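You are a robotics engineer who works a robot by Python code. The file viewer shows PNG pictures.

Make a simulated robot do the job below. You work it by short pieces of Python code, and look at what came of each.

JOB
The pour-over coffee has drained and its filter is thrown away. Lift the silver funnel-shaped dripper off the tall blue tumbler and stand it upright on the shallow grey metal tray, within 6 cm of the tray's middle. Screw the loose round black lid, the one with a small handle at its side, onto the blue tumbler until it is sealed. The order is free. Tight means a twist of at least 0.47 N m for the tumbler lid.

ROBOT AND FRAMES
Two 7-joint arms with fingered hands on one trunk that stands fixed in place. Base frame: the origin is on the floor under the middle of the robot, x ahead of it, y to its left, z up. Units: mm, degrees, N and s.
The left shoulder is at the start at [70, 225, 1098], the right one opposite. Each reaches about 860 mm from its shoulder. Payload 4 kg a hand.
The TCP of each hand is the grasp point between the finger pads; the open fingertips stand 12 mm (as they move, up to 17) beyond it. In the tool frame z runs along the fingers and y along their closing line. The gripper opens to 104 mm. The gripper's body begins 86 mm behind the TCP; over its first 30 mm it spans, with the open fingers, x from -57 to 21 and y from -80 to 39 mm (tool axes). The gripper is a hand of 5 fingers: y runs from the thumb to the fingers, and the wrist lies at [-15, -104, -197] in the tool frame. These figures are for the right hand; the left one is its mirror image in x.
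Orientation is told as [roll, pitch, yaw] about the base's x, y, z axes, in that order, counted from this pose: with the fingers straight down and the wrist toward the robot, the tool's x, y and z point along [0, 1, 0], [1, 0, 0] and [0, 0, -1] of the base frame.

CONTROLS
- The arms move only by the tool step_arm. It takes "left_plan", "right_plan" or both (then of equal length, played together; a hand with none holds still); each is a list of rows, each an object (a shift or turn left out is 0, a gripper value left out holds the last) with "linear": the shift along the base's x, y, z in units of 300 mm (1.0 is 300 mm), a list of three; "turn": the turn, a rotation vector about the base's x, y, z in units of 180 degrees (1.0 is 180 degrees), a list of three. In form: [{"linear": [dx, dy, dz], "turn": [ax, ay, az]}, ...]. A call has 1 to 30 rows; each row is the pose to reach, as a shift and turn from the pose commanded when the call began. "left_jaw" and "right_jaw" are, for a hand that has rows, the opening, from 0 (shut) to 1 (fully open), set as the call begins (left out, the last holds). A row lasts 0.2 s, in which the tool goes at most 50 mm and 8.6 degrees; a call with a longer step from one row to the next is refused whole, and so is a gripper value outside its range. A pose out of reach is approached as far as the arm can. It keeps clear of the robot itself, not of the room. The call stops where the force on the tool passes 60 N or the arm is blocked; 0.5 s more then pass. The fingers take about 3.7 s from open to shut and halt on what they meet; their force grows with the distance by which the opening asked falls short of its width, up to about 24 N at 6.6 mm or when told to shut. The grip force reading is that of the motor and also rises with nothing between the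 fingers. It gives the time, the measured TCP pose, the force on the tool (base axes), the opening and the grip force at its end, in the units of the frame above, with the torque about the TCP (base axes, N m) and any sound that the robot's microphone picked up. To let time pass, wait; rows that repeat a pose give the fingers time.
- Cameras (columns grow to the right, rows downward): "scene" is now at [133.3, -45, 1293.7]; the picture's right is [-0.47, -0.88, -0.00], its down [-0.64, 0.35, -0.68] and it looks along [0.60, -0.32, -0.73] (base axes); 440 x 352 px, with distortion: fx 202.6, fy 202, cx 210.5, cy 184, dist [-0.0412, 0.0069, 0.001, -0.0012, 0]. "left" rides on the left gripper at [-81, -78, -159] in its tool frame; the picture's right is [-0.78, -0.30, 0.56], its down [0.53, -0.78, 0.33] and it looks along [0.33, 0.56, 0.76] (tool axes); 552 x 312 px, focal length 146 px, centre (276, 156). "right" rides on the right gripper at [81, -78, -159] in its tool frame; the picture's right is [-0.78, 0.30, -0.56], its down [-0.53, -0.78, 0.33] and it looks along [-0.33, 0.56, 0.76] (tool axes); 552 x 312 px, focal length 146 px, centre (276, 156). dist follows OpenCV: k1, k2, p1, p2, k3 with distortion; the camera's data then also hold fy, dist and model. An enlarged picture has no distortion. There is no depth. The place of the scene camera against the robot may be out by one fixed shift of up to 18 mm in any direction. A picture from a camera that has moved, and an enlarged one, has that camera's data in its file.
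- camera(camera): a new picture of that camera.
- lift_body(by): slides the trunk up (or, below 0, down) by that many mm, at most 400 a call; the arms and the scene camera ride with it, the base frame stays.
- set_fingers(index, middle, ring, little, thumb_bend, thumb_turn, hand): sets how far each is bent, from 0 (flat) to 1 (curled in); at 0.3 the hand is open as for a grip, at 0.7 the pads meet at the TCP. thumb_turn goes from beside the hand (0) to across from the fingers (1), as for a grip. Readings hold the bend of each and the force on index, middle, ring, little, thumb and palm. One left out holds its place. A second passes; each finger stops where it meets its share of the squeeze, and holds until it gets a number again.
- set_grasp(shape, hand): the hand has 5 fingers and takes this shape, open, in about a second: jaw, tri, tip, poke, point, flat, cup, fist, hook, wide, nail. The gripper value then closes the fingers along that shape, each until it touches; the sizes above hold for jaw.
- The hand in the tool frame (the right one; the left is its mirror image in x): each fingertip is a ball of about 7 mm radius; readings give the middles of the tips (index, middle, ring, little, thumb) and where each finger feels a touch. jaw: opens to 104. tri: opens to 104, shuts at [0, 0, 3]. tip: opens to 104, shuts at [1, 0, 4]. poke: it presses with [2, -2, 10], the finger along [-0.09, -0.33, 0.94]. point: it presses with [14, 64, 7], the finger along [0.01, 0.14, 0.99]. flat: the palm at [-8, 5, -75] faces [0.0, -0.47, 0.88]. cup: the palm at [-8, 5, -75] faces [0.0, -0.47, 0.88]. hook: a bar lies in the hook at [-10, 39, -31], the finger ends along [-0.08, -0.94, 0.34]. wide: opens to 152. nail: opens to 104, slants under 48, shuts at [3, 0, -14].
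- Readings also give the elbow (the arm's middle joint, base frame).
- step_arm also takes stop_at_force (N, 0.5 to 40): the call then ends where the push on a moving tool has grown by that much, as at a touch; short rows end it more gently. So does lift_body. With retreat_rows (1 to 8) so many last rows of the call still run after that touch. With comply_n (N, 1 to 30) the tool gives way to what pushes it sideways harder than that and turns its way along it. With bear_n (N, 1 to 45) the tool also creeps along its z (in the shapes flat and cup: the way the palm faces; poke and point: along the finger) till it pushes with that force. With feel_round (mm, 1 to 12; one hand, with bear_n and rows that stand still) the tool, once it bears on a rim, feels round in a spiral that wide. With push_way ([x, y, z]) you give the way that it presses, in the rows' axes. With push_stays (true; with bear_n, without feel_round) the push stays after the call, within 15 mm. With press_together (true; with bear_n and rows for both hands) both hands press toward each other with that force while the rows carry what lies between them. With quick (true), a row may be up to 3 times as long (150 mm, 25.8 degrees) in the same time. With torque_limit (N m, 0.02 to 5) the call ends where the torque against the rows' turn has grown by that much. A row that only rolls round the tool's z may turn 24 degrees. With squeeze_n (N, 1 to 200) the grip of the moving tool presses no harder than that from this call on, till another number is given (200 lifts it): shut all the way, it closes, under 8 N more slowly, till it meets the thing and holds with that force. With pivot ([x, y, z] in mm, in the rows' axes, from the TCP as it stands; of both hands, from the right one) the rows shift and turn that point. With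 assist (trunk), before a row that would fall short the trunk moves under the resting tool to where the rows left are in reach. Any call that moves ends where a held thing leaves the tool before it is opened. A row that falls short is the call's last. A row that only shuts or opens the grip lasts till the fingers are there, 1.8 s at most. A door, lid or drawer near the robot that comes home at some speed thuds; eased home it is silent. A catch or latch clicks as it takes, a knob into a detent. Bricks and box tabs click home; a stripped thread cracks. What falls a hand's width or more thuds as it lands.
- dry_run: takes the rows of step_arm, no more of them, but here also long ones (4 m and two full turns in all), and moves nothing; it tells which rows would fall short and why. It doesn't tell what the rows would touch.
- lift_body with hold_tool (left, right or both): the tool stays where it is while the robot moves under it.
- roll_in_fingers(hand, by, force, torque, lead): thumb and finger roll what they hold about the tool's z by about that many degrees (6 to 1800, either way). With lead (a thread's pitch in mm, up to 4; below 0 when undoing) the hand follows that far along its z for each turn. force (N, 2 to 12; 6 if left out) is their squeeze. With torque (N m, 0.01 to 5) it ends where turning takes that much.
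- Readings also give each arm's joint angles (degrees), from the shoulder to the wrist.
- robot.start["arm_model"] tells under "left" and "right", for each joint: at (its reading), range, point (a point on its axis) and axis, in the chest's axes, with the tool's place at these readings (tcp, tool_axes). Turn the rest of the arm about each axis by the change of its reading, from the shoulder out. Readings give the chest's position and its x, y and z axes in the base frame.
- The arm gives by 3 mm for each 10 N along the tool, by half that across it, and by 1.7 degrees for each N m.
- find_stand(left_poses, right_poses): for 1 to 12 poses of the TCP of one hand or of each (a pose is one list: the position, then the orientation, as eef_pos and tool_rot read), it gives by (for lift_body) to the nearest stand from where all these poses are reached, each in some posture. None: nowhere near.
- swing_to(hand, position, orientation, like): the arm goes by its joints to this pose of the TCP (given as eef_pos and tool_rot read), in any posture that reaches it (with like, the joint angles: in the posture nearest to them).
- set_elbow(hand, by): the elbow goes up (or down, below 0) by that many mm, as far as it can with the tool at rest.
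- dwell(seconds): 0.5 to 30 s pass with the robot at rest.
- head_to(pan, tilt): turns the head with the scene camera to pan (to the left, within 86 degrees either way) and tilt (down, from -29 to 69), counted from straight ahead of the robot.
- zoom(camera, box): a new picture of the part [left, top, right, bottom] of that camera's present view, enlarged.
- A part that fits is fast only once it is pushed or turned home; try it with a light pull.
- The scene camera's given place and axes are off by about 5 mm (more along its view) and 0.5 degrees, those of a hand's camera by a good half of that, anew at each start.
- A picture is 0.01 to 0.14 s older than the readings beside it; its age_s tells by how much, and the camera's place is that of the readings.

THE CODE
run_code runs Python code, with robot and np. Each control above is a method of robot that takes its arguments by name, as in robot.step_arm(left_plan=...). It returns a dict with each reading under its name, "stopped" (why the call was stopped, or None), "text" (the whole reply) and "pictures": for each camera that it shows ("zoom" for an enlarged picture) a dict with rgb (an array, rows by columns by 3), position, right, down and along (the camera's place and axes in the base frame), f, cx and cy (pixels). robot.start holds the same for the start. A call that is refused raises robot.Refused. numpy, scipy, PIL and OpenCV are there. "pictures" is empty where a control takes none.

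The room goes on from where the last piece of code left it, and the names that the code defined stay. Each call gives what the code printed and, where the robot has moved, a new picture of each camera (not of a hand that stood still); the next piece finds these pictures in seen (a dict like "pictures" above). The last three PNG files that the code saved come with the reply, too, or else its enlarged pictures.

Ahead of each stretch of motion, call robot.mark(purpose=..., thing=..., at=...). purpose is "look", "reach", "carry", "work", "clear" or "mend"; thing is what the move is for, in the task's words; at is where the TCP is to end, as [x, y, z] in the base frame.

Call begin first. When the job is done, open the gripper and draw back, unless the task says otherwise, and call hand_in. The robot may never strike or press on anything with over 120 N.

Request:
begin()

```text
The code runs in /workdir/runs/start0.
clock: 0.0
left_eef_pos: [610.8, -10.6, 1070.8]
left_tool_rot: [0.0, -0.1, 0.0]
left_contact_force: [-0.1, -0.6, 0.3]
left_moment: [0.01, 0.01, -0.02]
left_gripper_width: 103.8
left_gripper_force: 0.0
left_shape: jaw
left_bend: [0.3, 0.3, 0.3, 0.3, 0.3, 0.97]
left_finger forces: [0.0, 0.1, 0.0, 0.0, 0.1, 0.0]
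left_fingertips: [[-5.7, 58.6, 3.5], [11.2, 59.2, 3.6], [28.1, 60.4, -0.5], [43.2, 57.1, -18.7], [0.0, -59.0, 2.3]]
left_joint angles: [76.8, -6.1, -34.1, 79.4, 18.8, -115.2, 38.8]
left_elbow: [393.5, 180.8, 1043.5]
right_eef_pos: [356.2, -469.0, 1067.3]
right_tool_rot: [-0.1, 0.0, 0.0]
right_contact_force: [-0.2, -0.6, 0.0]
right_moment: [-0.03, 0.04, 0.02]
right_gripper_width: 103.4
right_gripper_force: 0.1
right_shape: jaw
right_bend: [0.3, 0.3, 0.3, 0.3, 0.3, 0.97]
right_finger forces: [0.0, 0.1, 0.1, 0.0, 0.1, 0.0]
right_fingertips: [[5.9, 58.4, 2.9], [-11.2, 59.3, 3.0], [-27.8, 58.6, -0.5], [-42.2, 56.0, -18.6], [0.0, -59.2, 1.9]]
right_joint angles: [46.1, 127.9, -34.6, 119.5, 117.1, -55.3, 5.9]
right_elbow: [-59.1, -491.5, 1245.3]
trunk travel left (down, up): [-593.0, 347.0]
chest position: [-0.3, -0.2, 1097.1]
chest axes: [[1.0, 0.0, -0.0001], [0.0, 1.0, 0.0002], [0.0001, -0.0002, 1.0]]
head pan, tilt: [-28.3, 47.0]
at 0 s; pictures: scene, right, left
```

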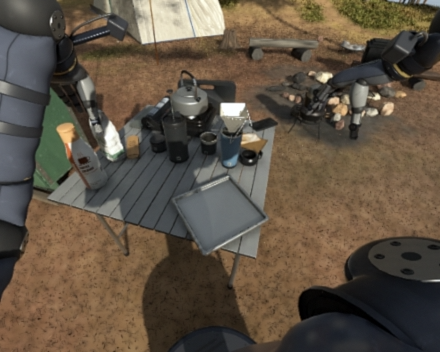

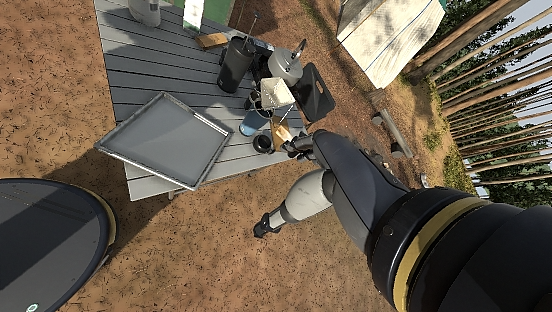

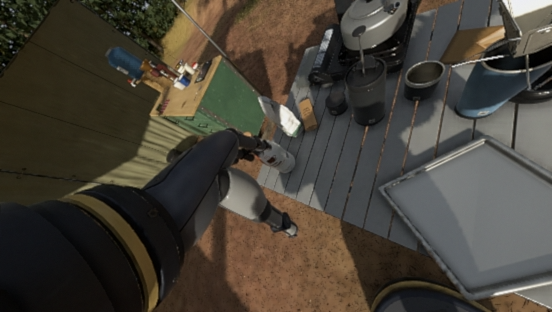

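```python
from PIL import Image
import cv2
print(robot.start.keys())
for k,p in robot.start['pictures'].items():
    print(k,{a:(b if a!='rgb' else b.shape) for a,b in p.items()})
print(robot.start['arm_model'])
z1=robot.zoom(camera='scene',box=[195,95,285,175])
z2=robot.zoom(camera='right',box=[225,65,315,165])
z3=robot.zoom(camera='left',box=[432,0,552,130])
for z in (z1,z2,z3):
    print(z['text']); print({a:(b if a!='rgb' else b.shape) for a,b in z['pictures']['zoom'].items()})
```

```text
dict_keys(['stopped', 'text', 'clock', 'left_eef_pos', 'left_tool_rot', 'left_contact_force', 'left_moment', 'left_gripper_width', 'left_gripper_force', 'left_shape', 'left_bend', 'left_finger forces', 'left_fingertips', 'left_joint angles', 'left_elbow', 'right_eef_pos', 'right_tool_rot', 'right_contact_force', 'right_moment', 'right_gripper_width', 'right_gripper_force', 'right_shape', 'right_bend', 'right_finger forces', 'right_fingertips', 'right_joint angles', 'right_elbow', 'trunk travel left (down, up)', 'chest position', 'chest axes', 'head pan, tilt', 'pictures', 'arm_model'])
scene {'position': array([ 133.3,  -45. , 1293.7]), 'right': array([-4.745e-01, -8.803e-01, -1.000e-04]), 'down': array([-0.6439,  0.3472, -0.6818]), 'along': array([ 0.6002, -0.3235, -0.7315]), 'f': 202.6, 'cx': 210.5, 'cy': 184.0, 'fy': 202.0, 'dist': array([-0.0412,  0.0069,  0.001 , -0.0012,  0.    ]), 'model': 'radial', 'age_s': 0.022, 'rgb': (352, 440, 3)}
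right {'position': array([ 277.8, -388. , 1229.2]), 'right': array([ 0.2961, -0.7757,  0.5573]), 'down': array([-0.7762, -0.5354, -0.333 ]), 'along': array([ 0.5566, -0.334 , -0.7607]), 'f': 146.5, 'cx': 276.0, 'cy': 156.0, 'age_s': 0.027, 'rgb': (312, 552, 3)}
left {'position': array([ 532.2,  -91.5, 1229.8]), 'right': array([-0.2958, -0.7762, -0.5569]), 'down': array([-0.7764,  0.5349, -0.3333]), 'along': array([ 0.5566,  0.3338, -0.7607]), 'f': 146.5, 'cx': 276.0, 'cy': 156.0, 'age_s': 0.041, 'rgb': (312, 552, 3)}
{'left': {'at': [76.79, -6.09, -34.05, 79.38, 18.75, -115.17, 38.77], 'range': [[-66.0, 170.0], [-23.0, 147.0], [-147.0, 147.0], [2.0, 144.0], [-164.0, 164.0], [-115.0, 115.0], [-172.0, 172.0]], 'point': [[69.8, 155.2, 0.0], [69.8, 225.2, 0.0], [165.7, 214.7, -22.4], [391.9, 179.1, -58.5], [441.0, 122.8, 9.9], [505.8, 3.4, 171.0], [538.9, 3.4, 127.1]], 'axis': [[0.0, -1.0, 0.0002], [0.2283, 0.0002, 0.9736], [-0.9681, 0.1061, 0.227], [-0.2134, -0.824, -0.5249], [-0.3075, 0.5666, -0.7644], [-0.5002, -0.7797, -0.3767], [-0.6018, 0.0002, 0.7986]], 'slides': [False, False, False, False, False, False, False], 'tcp': [610.3, -11.7, -26.2], 'tool_axes': [[0.0001, 1.0, -0.0002], [1.0, -0.0001, 0.0], [0.0, -0.0002, -1.0]]}, 'right': {'at': [46.12, 127.91, -34.55, 119.45, 117.14, -55.29, 5.91], 'range': [[-66.0, 170.0], [-23.0, 147.0], [-147.0, 147.0], [2.0, 144.0], [-164.0, 164.0], [-115.0, 115.0], [-172.0, 172.0]], 'point': [[69.8, -154.8, 0.1], [69.8, -224.8, 0.1], [26.0, -302.9, 42.3], [-58.5, -492.1, 146.4], [41.4, -500.9, 160.3], [251.3, -483.0, 168.2], [284.4, -483.1, 124.3]], 'axis': [[0.0, -1.0, 0.0002], [-0.6931, -0.0001, -0.7208], [-0.4429, -0.7889, 0.426], [-0.0753, 0.5062, 0.8591], [0.9957, 0.0845, 0.0375], [0.0821, -0.9947, 0.0623], [0.602, -0.0003, -0.7985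]], 'slides': [False, False, False, False, False, False, False], 'tcp': [355.8, -468.1, -29.0], 'tool_axes': [[0.0001, 1.0, -0.0003], [1.0, -0.0001, 0.0003], [0.0003, -0.0003, -1.0]]}}
4.29 times; it has an f, cx and cy of its own
{'position': array([ 133.3,  -45. , 1293.7]), 'right': array([-4.745e-01, -8.803e-01, -1.000e-04]), 'down': array([-0.6439,  0.3472, -0.6818]), 'along': array([ 0.6002, -0.3235, -0.7315]), 'f': 870.0, 'cx': 90.7, 'cy': 389.3, 'age_s': 0.022, 'rgb': (351, 440, 3)}
3.12 times; it has an f, cx and cy of its own
{'position': array([ 277.8, -388. , 1229.2]), 'right': array([ 0.2961, -0.7757,  0.5573]), 'down': array([-0.7762, -0.5354, -0.333 ]), 'along': array([ 0.5566, -0.334 , -0.7607]), 'f': 457.1, 'cx': 294.7, 'cy': 283.9, 'age_s': 0.027, 'rgb': (312, 552, 3)}
2.40 times; it has an f, cx and cy of its own
{'position': array([ 532.2,  -91.5, 1229.8]), 'right': array([-0.2958, -0.7762, -0.5569]), 'down': array([-0.7764,  0.5349, -0.3333]), 'along': array([ 0.5566,  0.3338, -0.7607]), 'f': 351.6, 'cx': -110.4, 'cy': 374.4, 'age_s': 0.041, 'rgb': (312, 552, 3)}
at 0 s; pictures: 002_zoom.png, 003_zoom.png, 004_zoom.png
```

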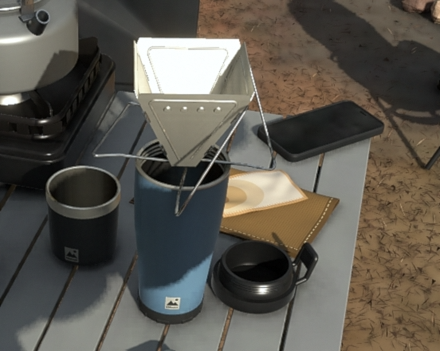

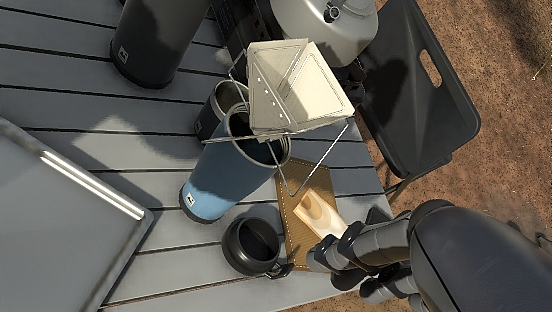

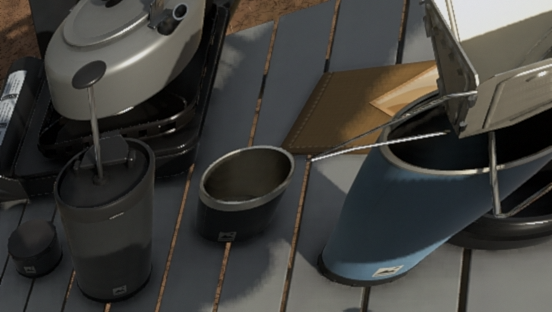

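```python
def save(p,name,s=2):
    im=Image.fromarray(p['rgb'].astype(np.uint8)); im=im.resize((im.width*s,im.height*s),Image.LANCZOS); im.save(name)
def Z(cam,box,name=None,s=2):
    p=robot.zoom(camera=cam,box=box)['pictures']['zoom']
    if name: save(p,name,s)
    return p
def ray(p,u,v):
    x=(u-p['cx'])/p['f']; y=(v-p['cy'])/p.get('fy',p['f'])
    if 'dist' in p:
        K=np.array([[p['f'],0,p['cx']],[0,p['fy'],p['cy']],[0,0,1]])
        x,y=cv2.undistortPoints(np.array([[[u,v]]],float),K,np.array(p['dist']))[0,0]
    d=np.array(p['along'])+x*np.array(p['right'])+y*np.array(p['down'])
    return np.array(p['position'],float),d/np.linalg.norm(d)
def tri(*obs):
    A=np.zeros((3,3));b=np.zeros(3);rs=[]
    for p,u,v in obs:
        o,d=ray(p,u,v);M=np.eye(3)-np.outer(d,d);A+=M;b+=M@o;rs.append((o,M))
    X=np.linalg.solve(A,b)
    return X.round(1),[round(float(np.linalg.norm(M@(X-o))),1) for o,M in rs]
def onz(p,u,v,z):
    o,d=ray(p,u,v);return (o+d*(z-o[2])/d[2]).round(1)
def proj(p,X):
    X=np.atleast_2d(np.array(X,float))-p['position']
    z=X@p['along'];x=X@p['right']/z;y=X@p['down']/z
    if 'dist' in p:
        k1,k2,p1,p2,k3=p['dist'];r2=x*x+y*y;f=1+k1*r2+k2*r2**2+k3*r2**3
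        x,y=x*f+2*p1*x*y+p2*(r2+2*x*x),y*f+p1*(r2+2*y*y)+2*p2*x*y
    return np.stack([p['cx']+p['f']*x,p['cy']+p.get('fy',p['f'])*y],1)
sA=Z('scene',[200,95,273,153],'a.png',3)
rA=Z('right',[232,72,324,124],'b.png',3)
lA=Z('left',[445,0,552,72],'c.png',3)
```

```text
at 0 s; pictures: a.png, b.png, c.png
```

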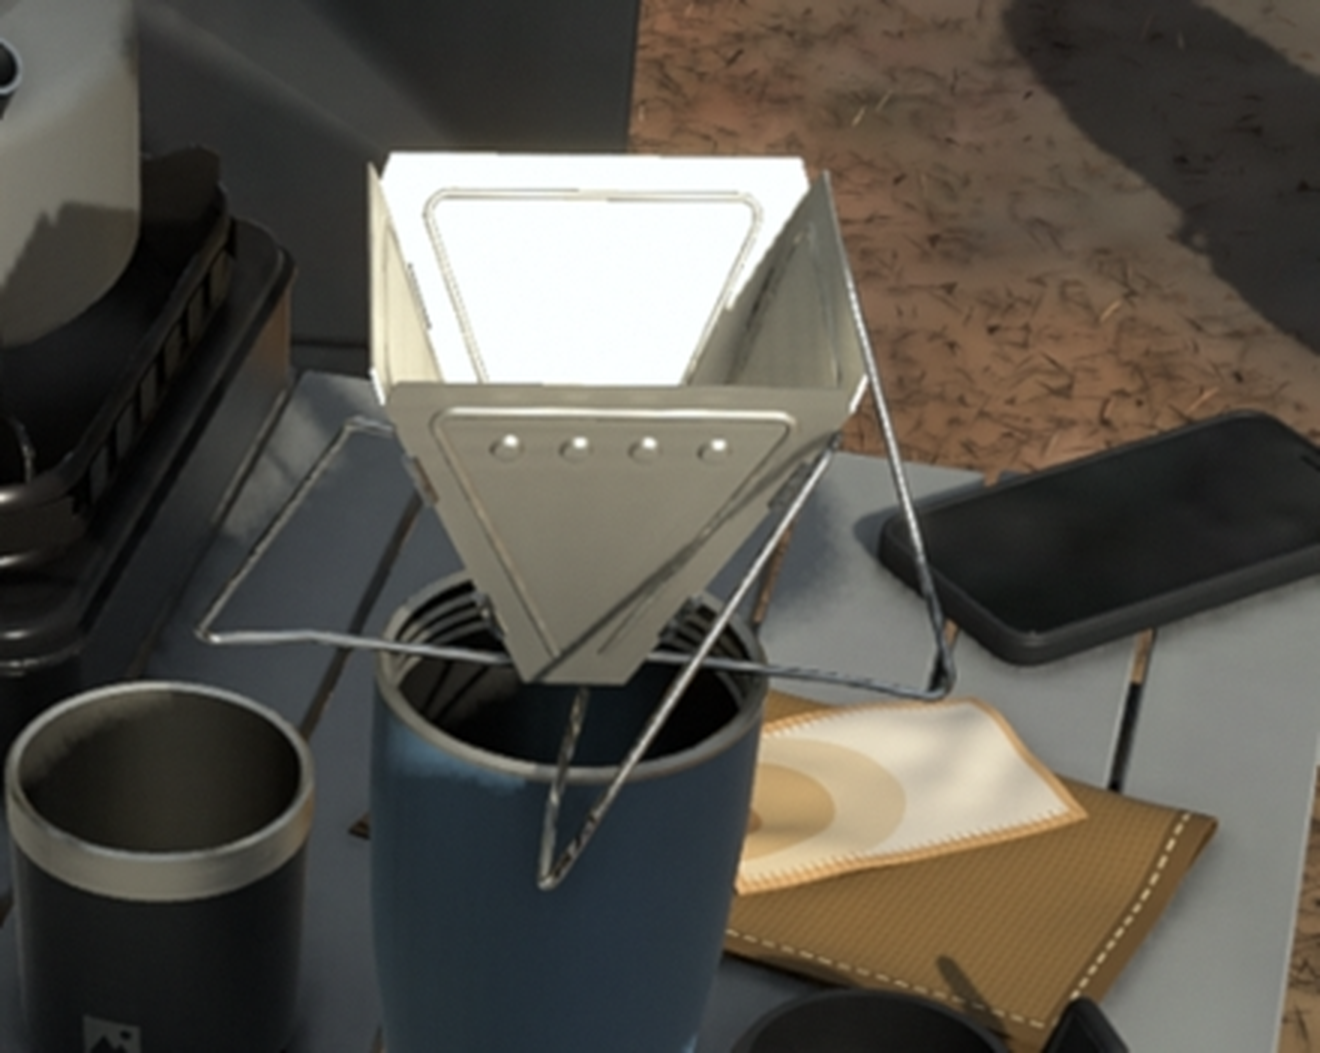

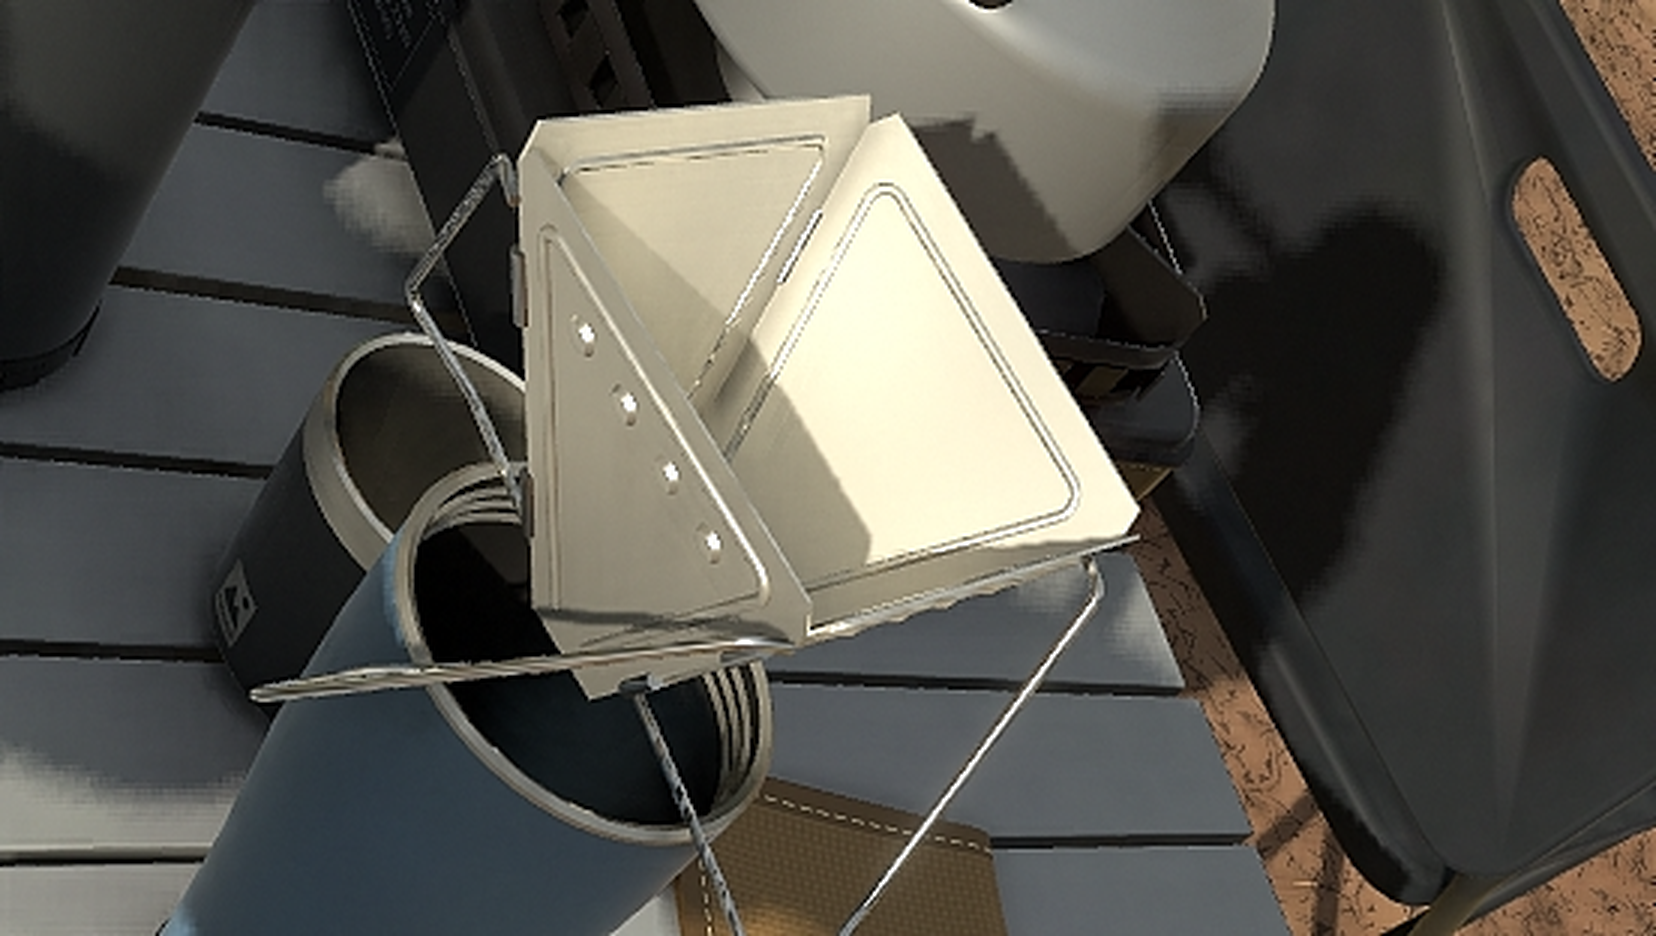

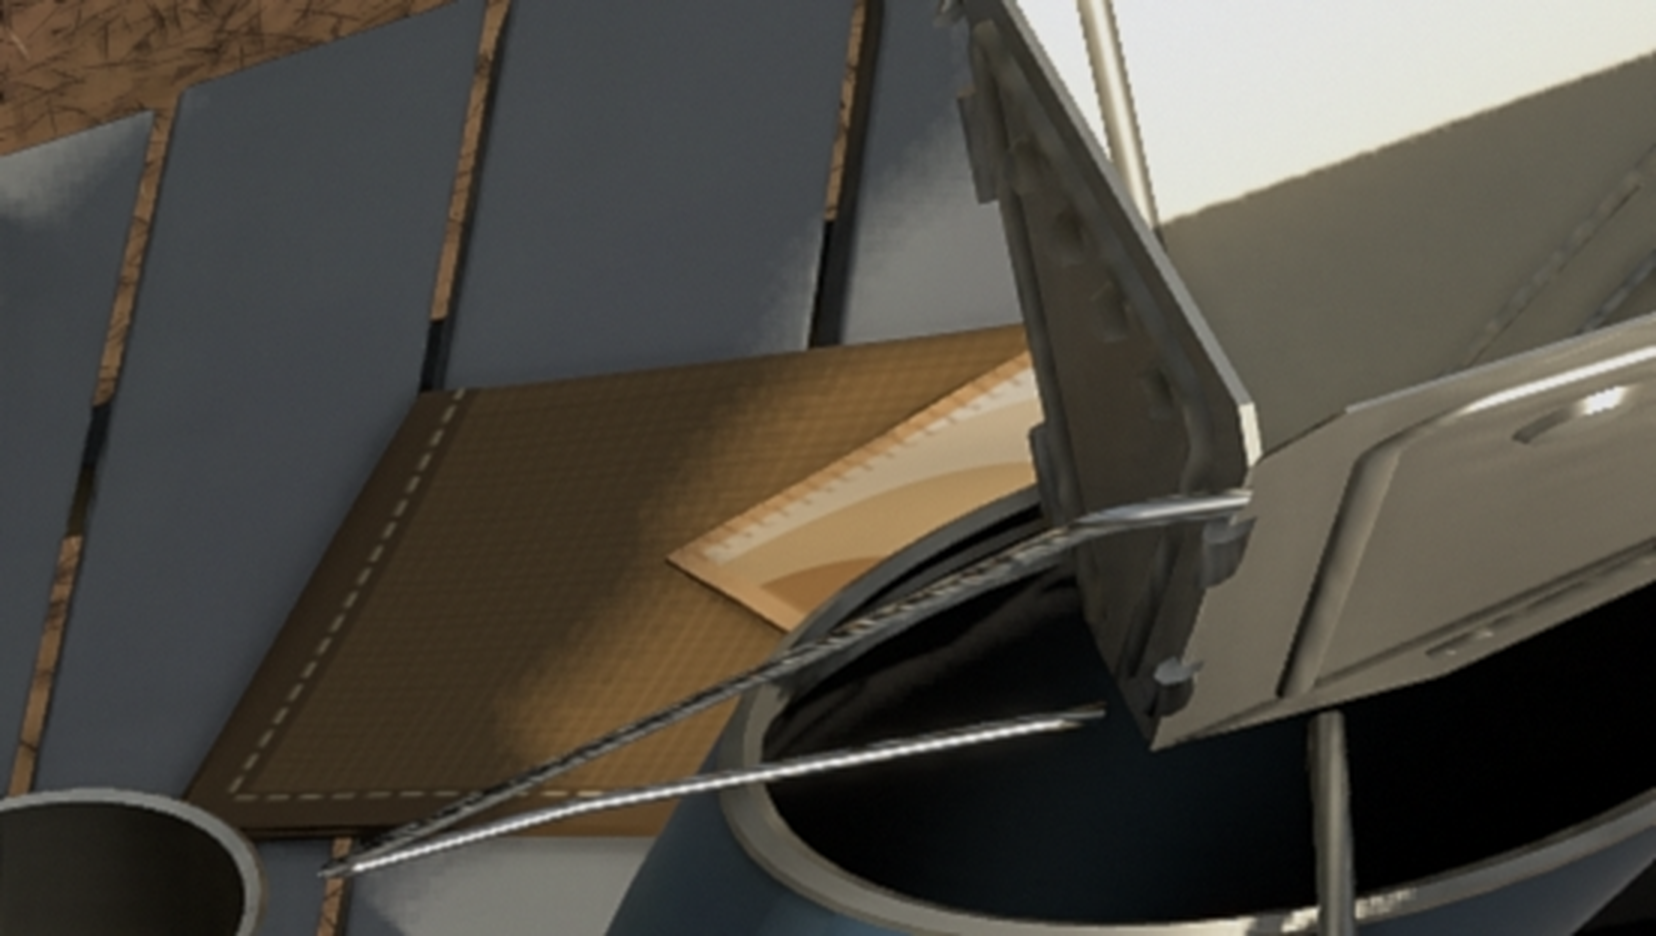

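```python
def T(*o,s=3): return tri(*[(p,u/s,v/s) for p,u,v in o])
print('Lnear',T((sA,373,373),(rA,541,120),(lA,1247,405)),T((rA,541,120),(lA,1247,405)))
print('Lfar',T((sA,371,163),(rA,870,95)))
print('Fl',T((sA,390,153),(rA,897,114)))
print('Fr',T((sA,802,158),(rA,1139,506)))
print('Rfar',T((sA,828,172),(rA,1138,539)))
print('Nl',T((sA,393,383),(lA,1345,410)))
print('Nr',T((sA,850,390),(rA,810,600)))
print('footL',T((sA,200,635),(rA,410,297),(lA,325,872)),T((rA,410,297),(lA,325,872)))
print('footN',T((sA,546,885),(rA,252,694)))
print('botNL',T((sA,524,682),(rA,533,606),(lA,1153,750)),T((rA,533,606),(lA,1153,750)))
print('botNR',T((sA,627,684),(rA,589,699)))
sB=Z('scene',[208,122,281,180],'a.png',3)
rB=Z('right',[222,108,314,160],'b.png',3)
lB=Z('left',[445,55,552,125],'c.png',3)
```

```text
Lnear (array([ 678.4, -376.9,  952.6]), [1.3, 3.7, 4.6]) (array([ 678.9, -376.4,  952. ]), [4.1, 4.1])
Lfar (array([ 754.1, -421.6,  954.1]), [0.9, 0.9])
Fl (array([ 756.4, -427.7,  953.8]), [0.8, 0.8])
Fr (array([ 713.8, -501.6,  954.1]), [1.0, 1.0])
Rfar (array([ 708.3, -504.5,  952.6]), [0.8, 0.8])
Nl (array([ 669.2, -375.2,  953.8]), [2.7, 2.7])
Nr (array([ 630.2, -453.9,  954.3]), [1.1, 1.1])
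footL (array([ 740.7, -373.1,  861.1]), [2.6, 2.6, 5.1]) (array([ 742. , -372.7,  858.5]), [3.7, 3.7])
footN (array([ 627.1, -392.3,  863.2]), [0.2, 0.2])
botNL (array([ 688.1, -424.3,  863.6]), [2.1, 3.3, 5.3]) (array([ 688.9, -424.3,  861.5]), [4.2, 4.2])
botNR (array([ 678.4, -444.7,  865.3]), [0.5, 0.5])
at 0 s; pictures: a.png, b.png, c.png
```

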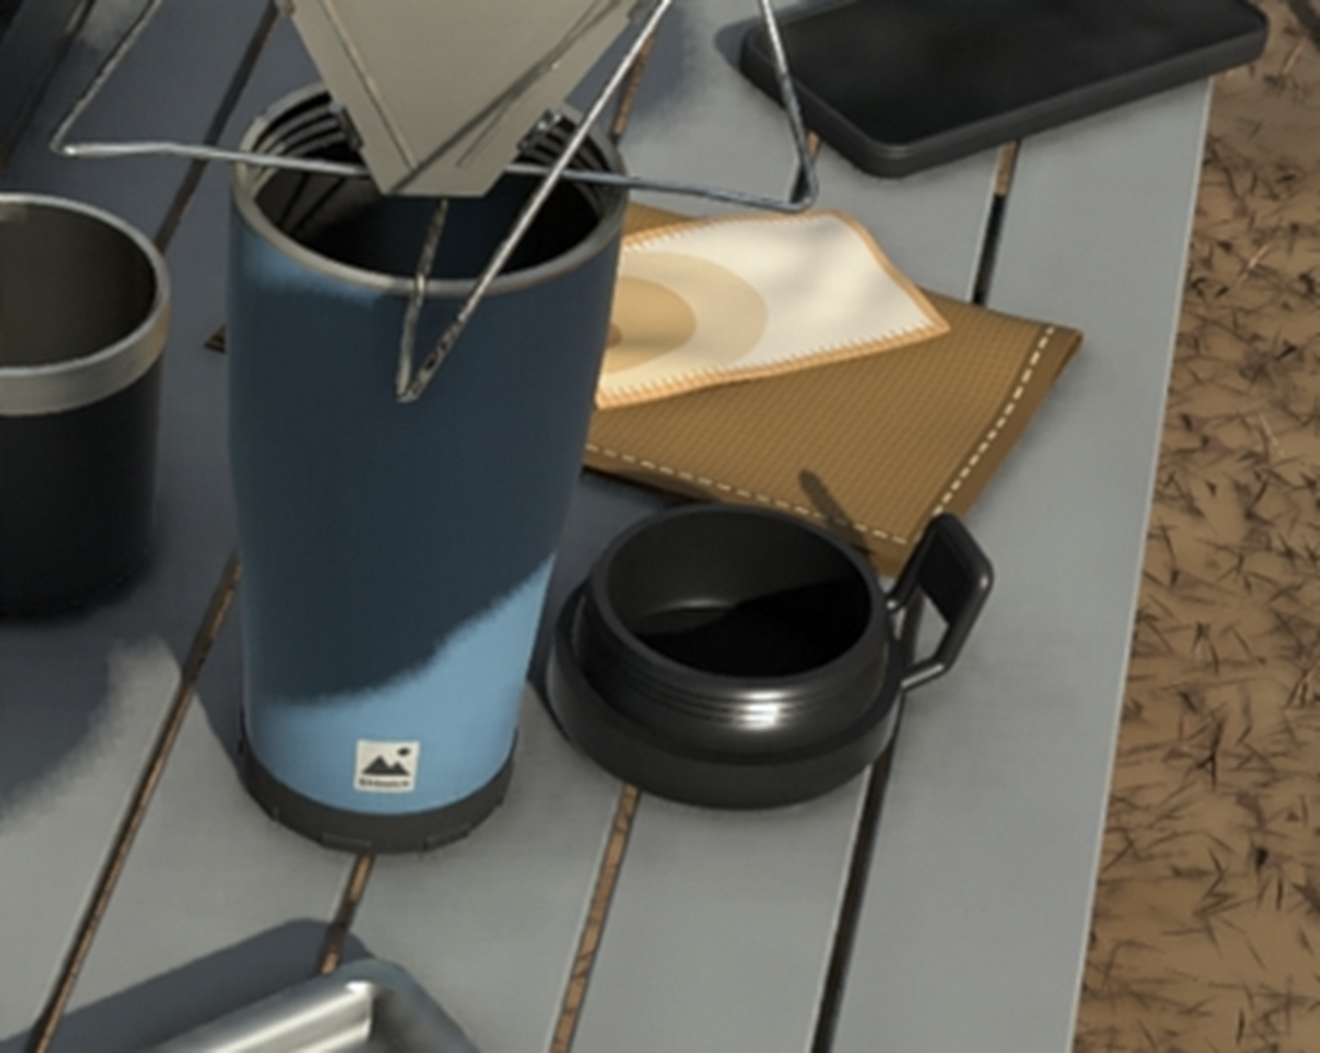

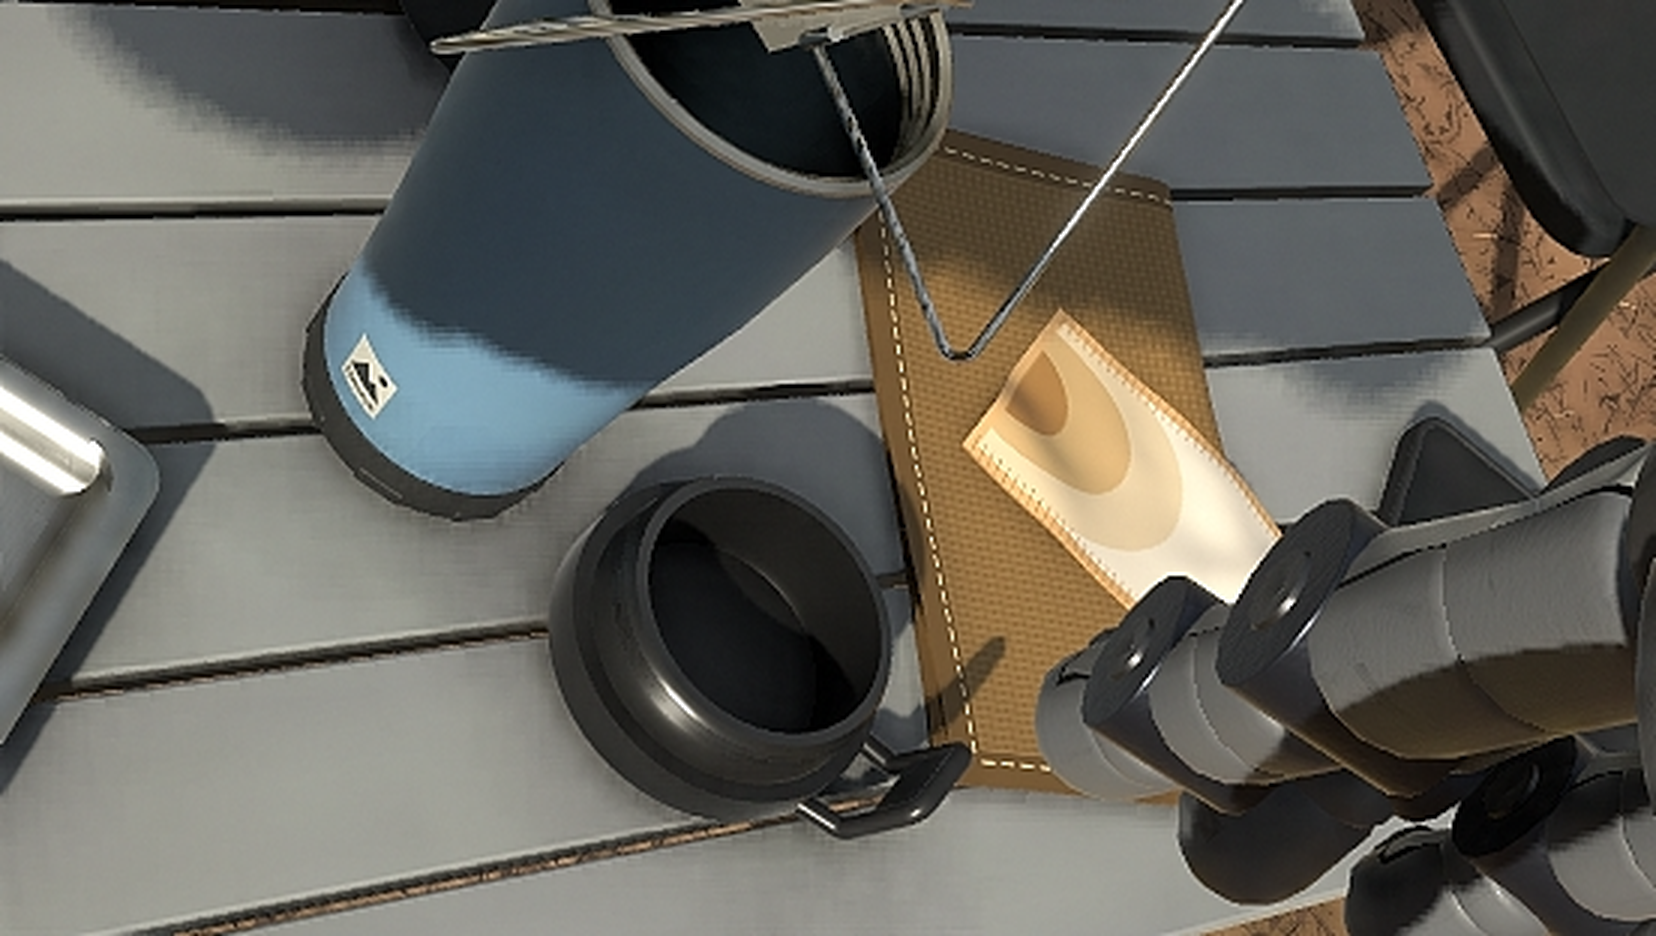

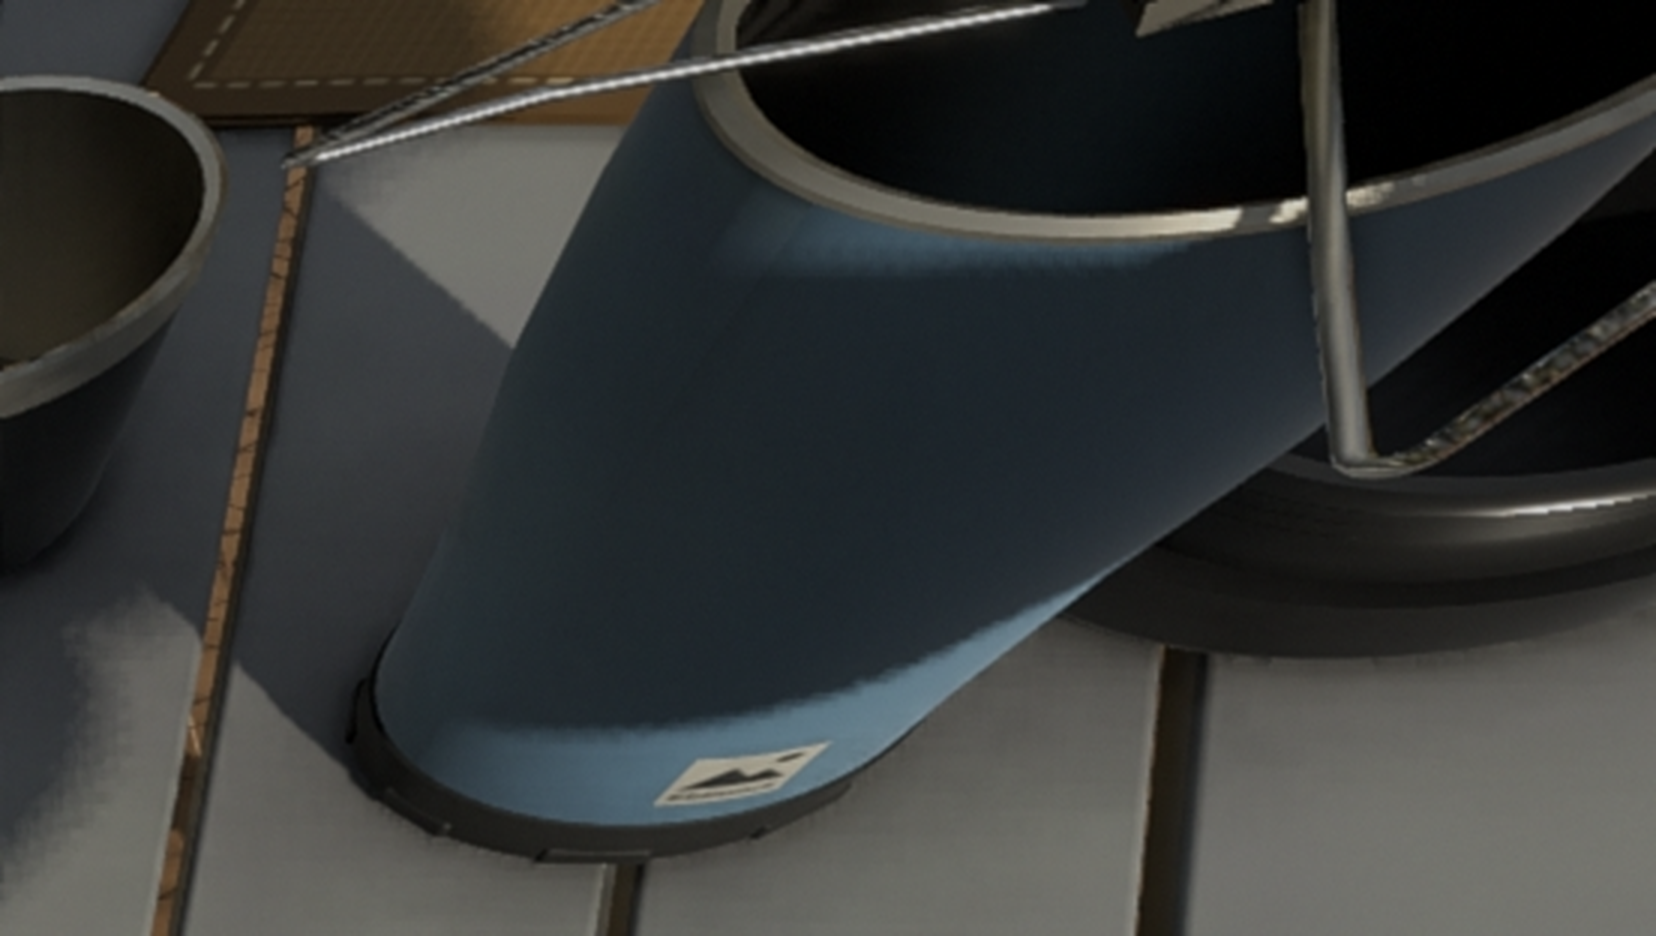

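```python
sC=Z('scene',[165,168,277,258],'a.png',3)
rC=Z('right',[85,85,245,205],'b.png',3)
lC=Z('left',[370,130,552,312],'c.png',3)
```

```text
at 0 s; pictures: a.png, b.png, c.png
```

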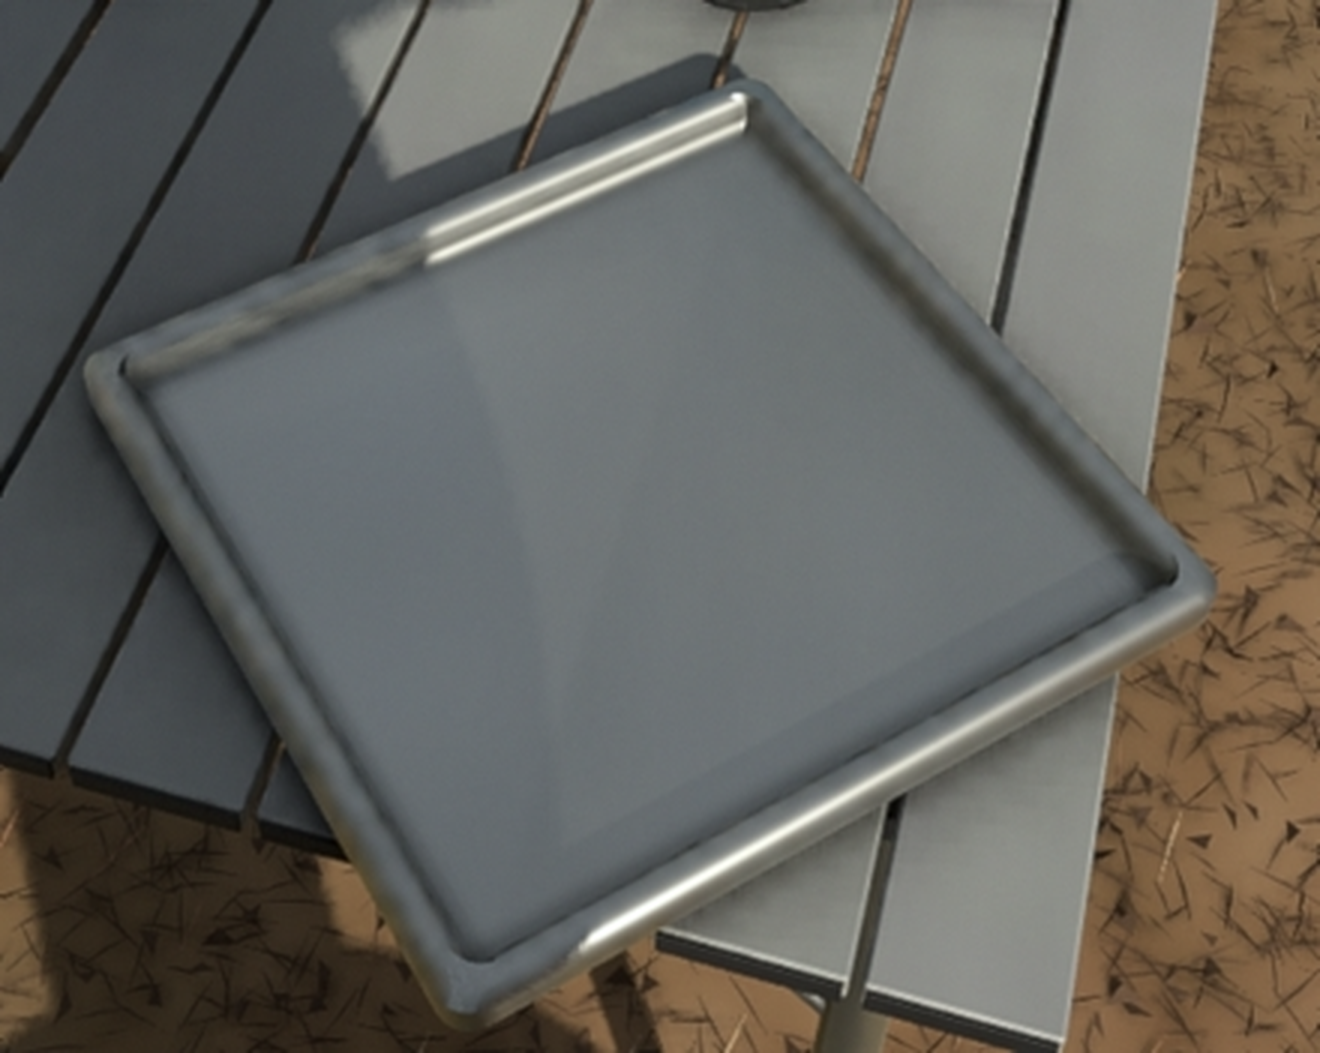

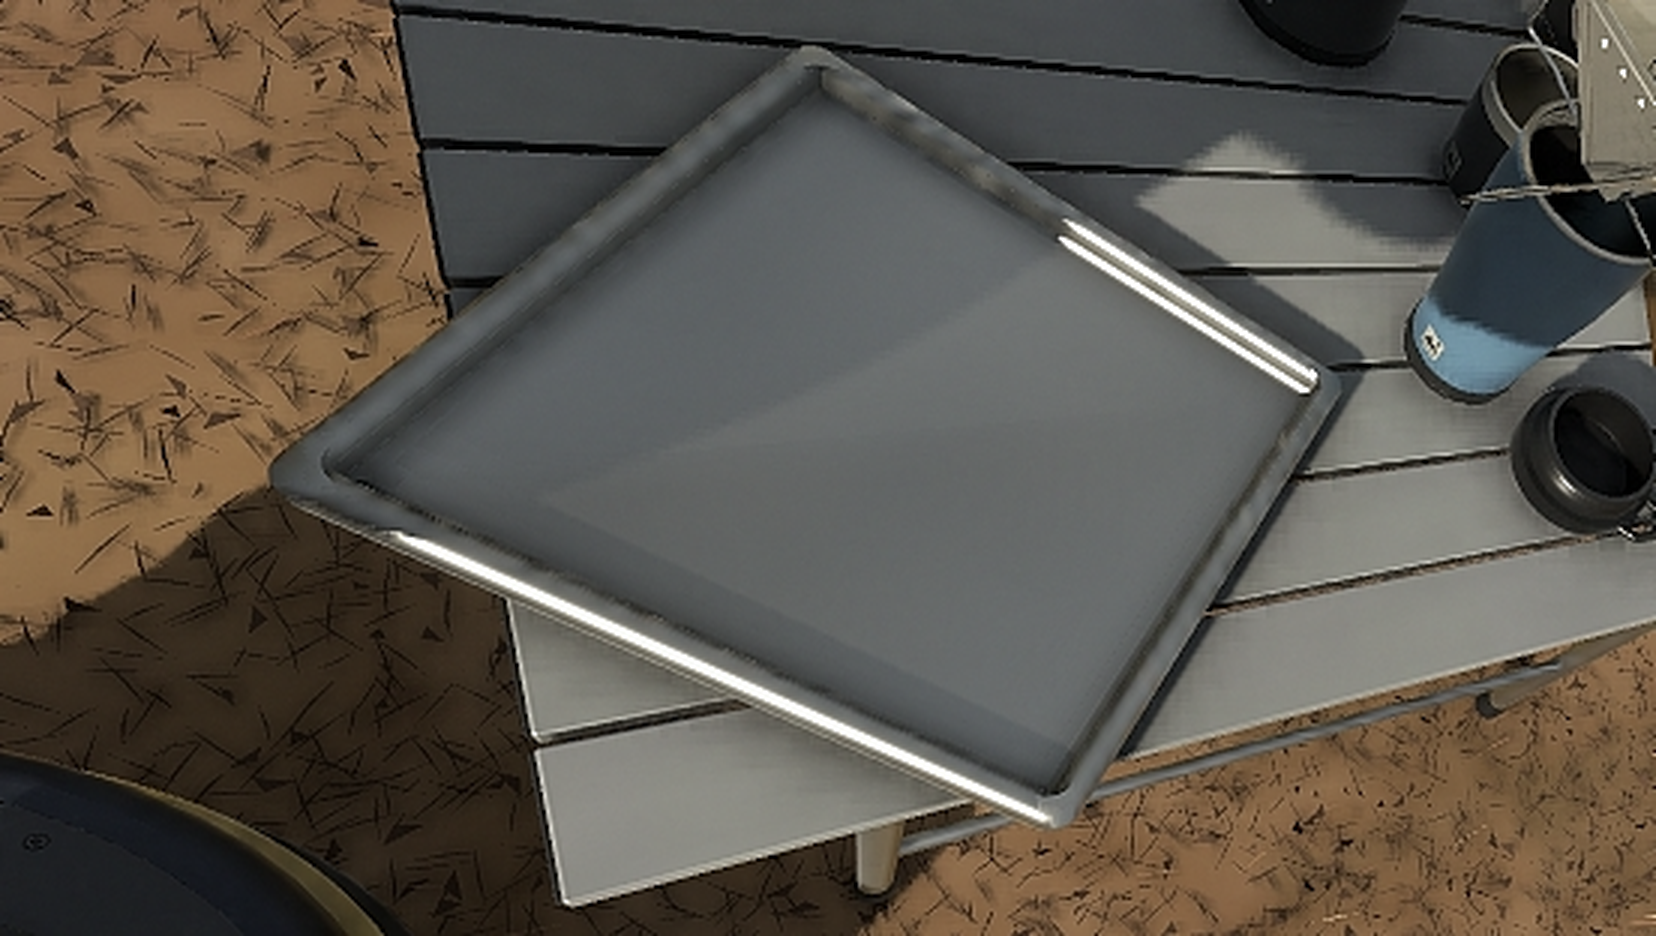

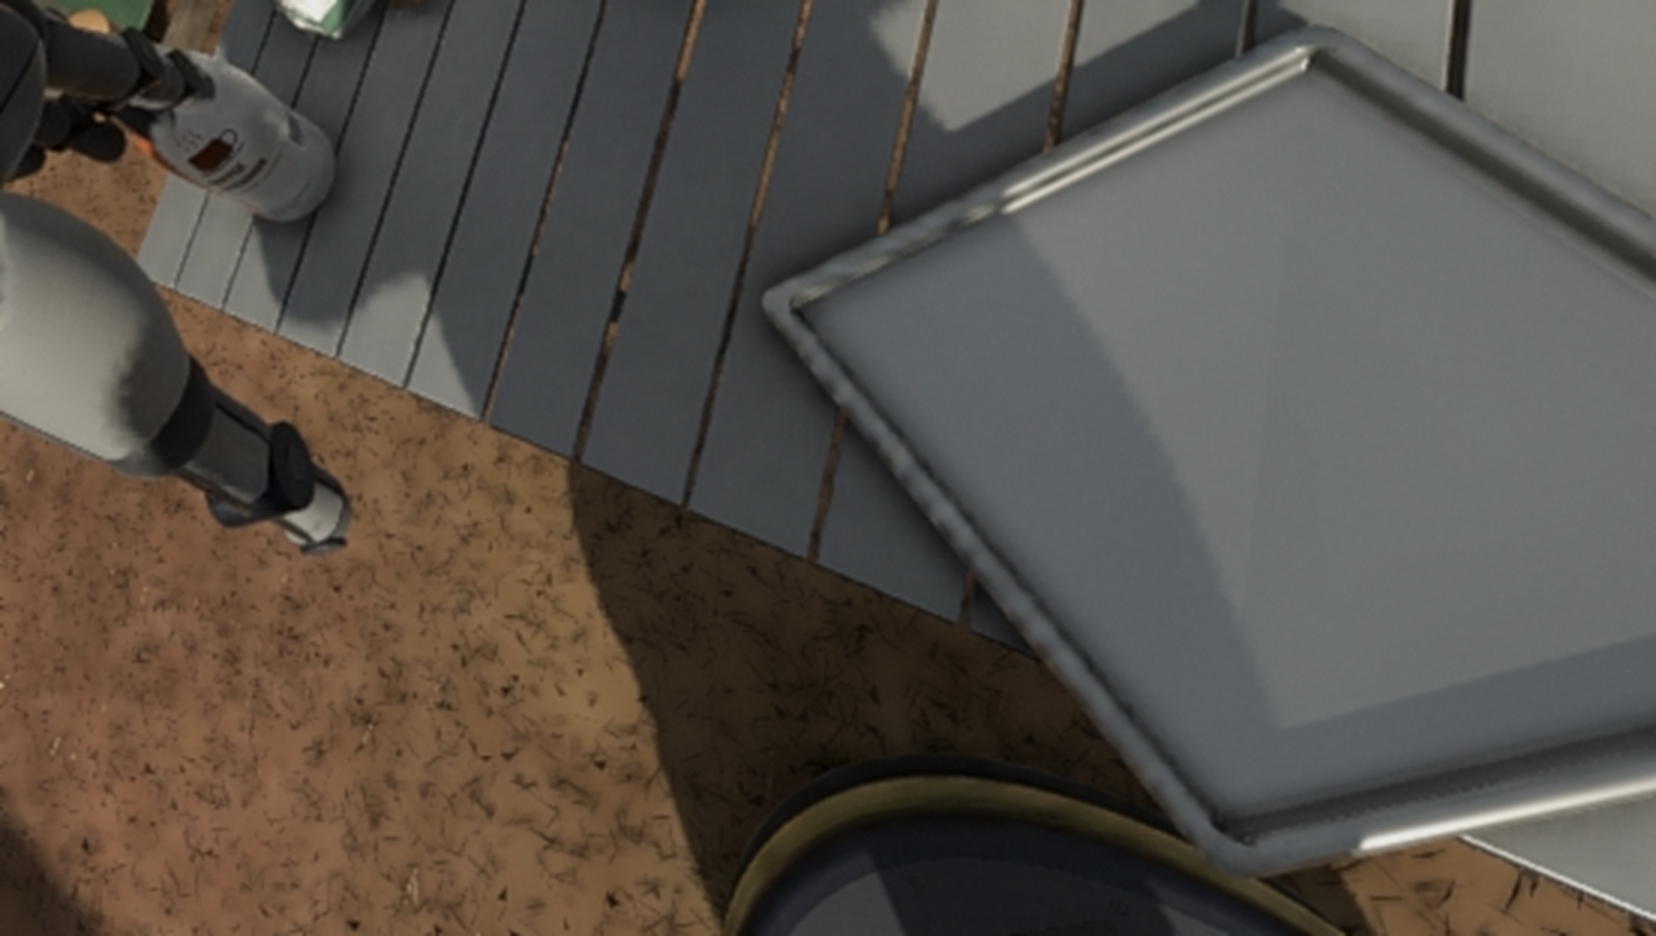

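```python
def saveg(p,name,s=3,g=0.55):
    a=(255*(p['rgb']/255.)**g).astype(np.uint8)
    im=Image.fromarray(a); im=im.resize((im.width*s,im.height*s),Image.LANCZOS); im.save(name)
sD=Z('scene',[234,144,268,171]);saveg(sD,'a.png')
rD=Z('right',[246,130,282,158]);saveg(rD,'b.png')
sE=Z('scene',[40,60,290,260],'c.png',3)
```

```text
at 0 s; pictures: a.png, b.png, c.png
```

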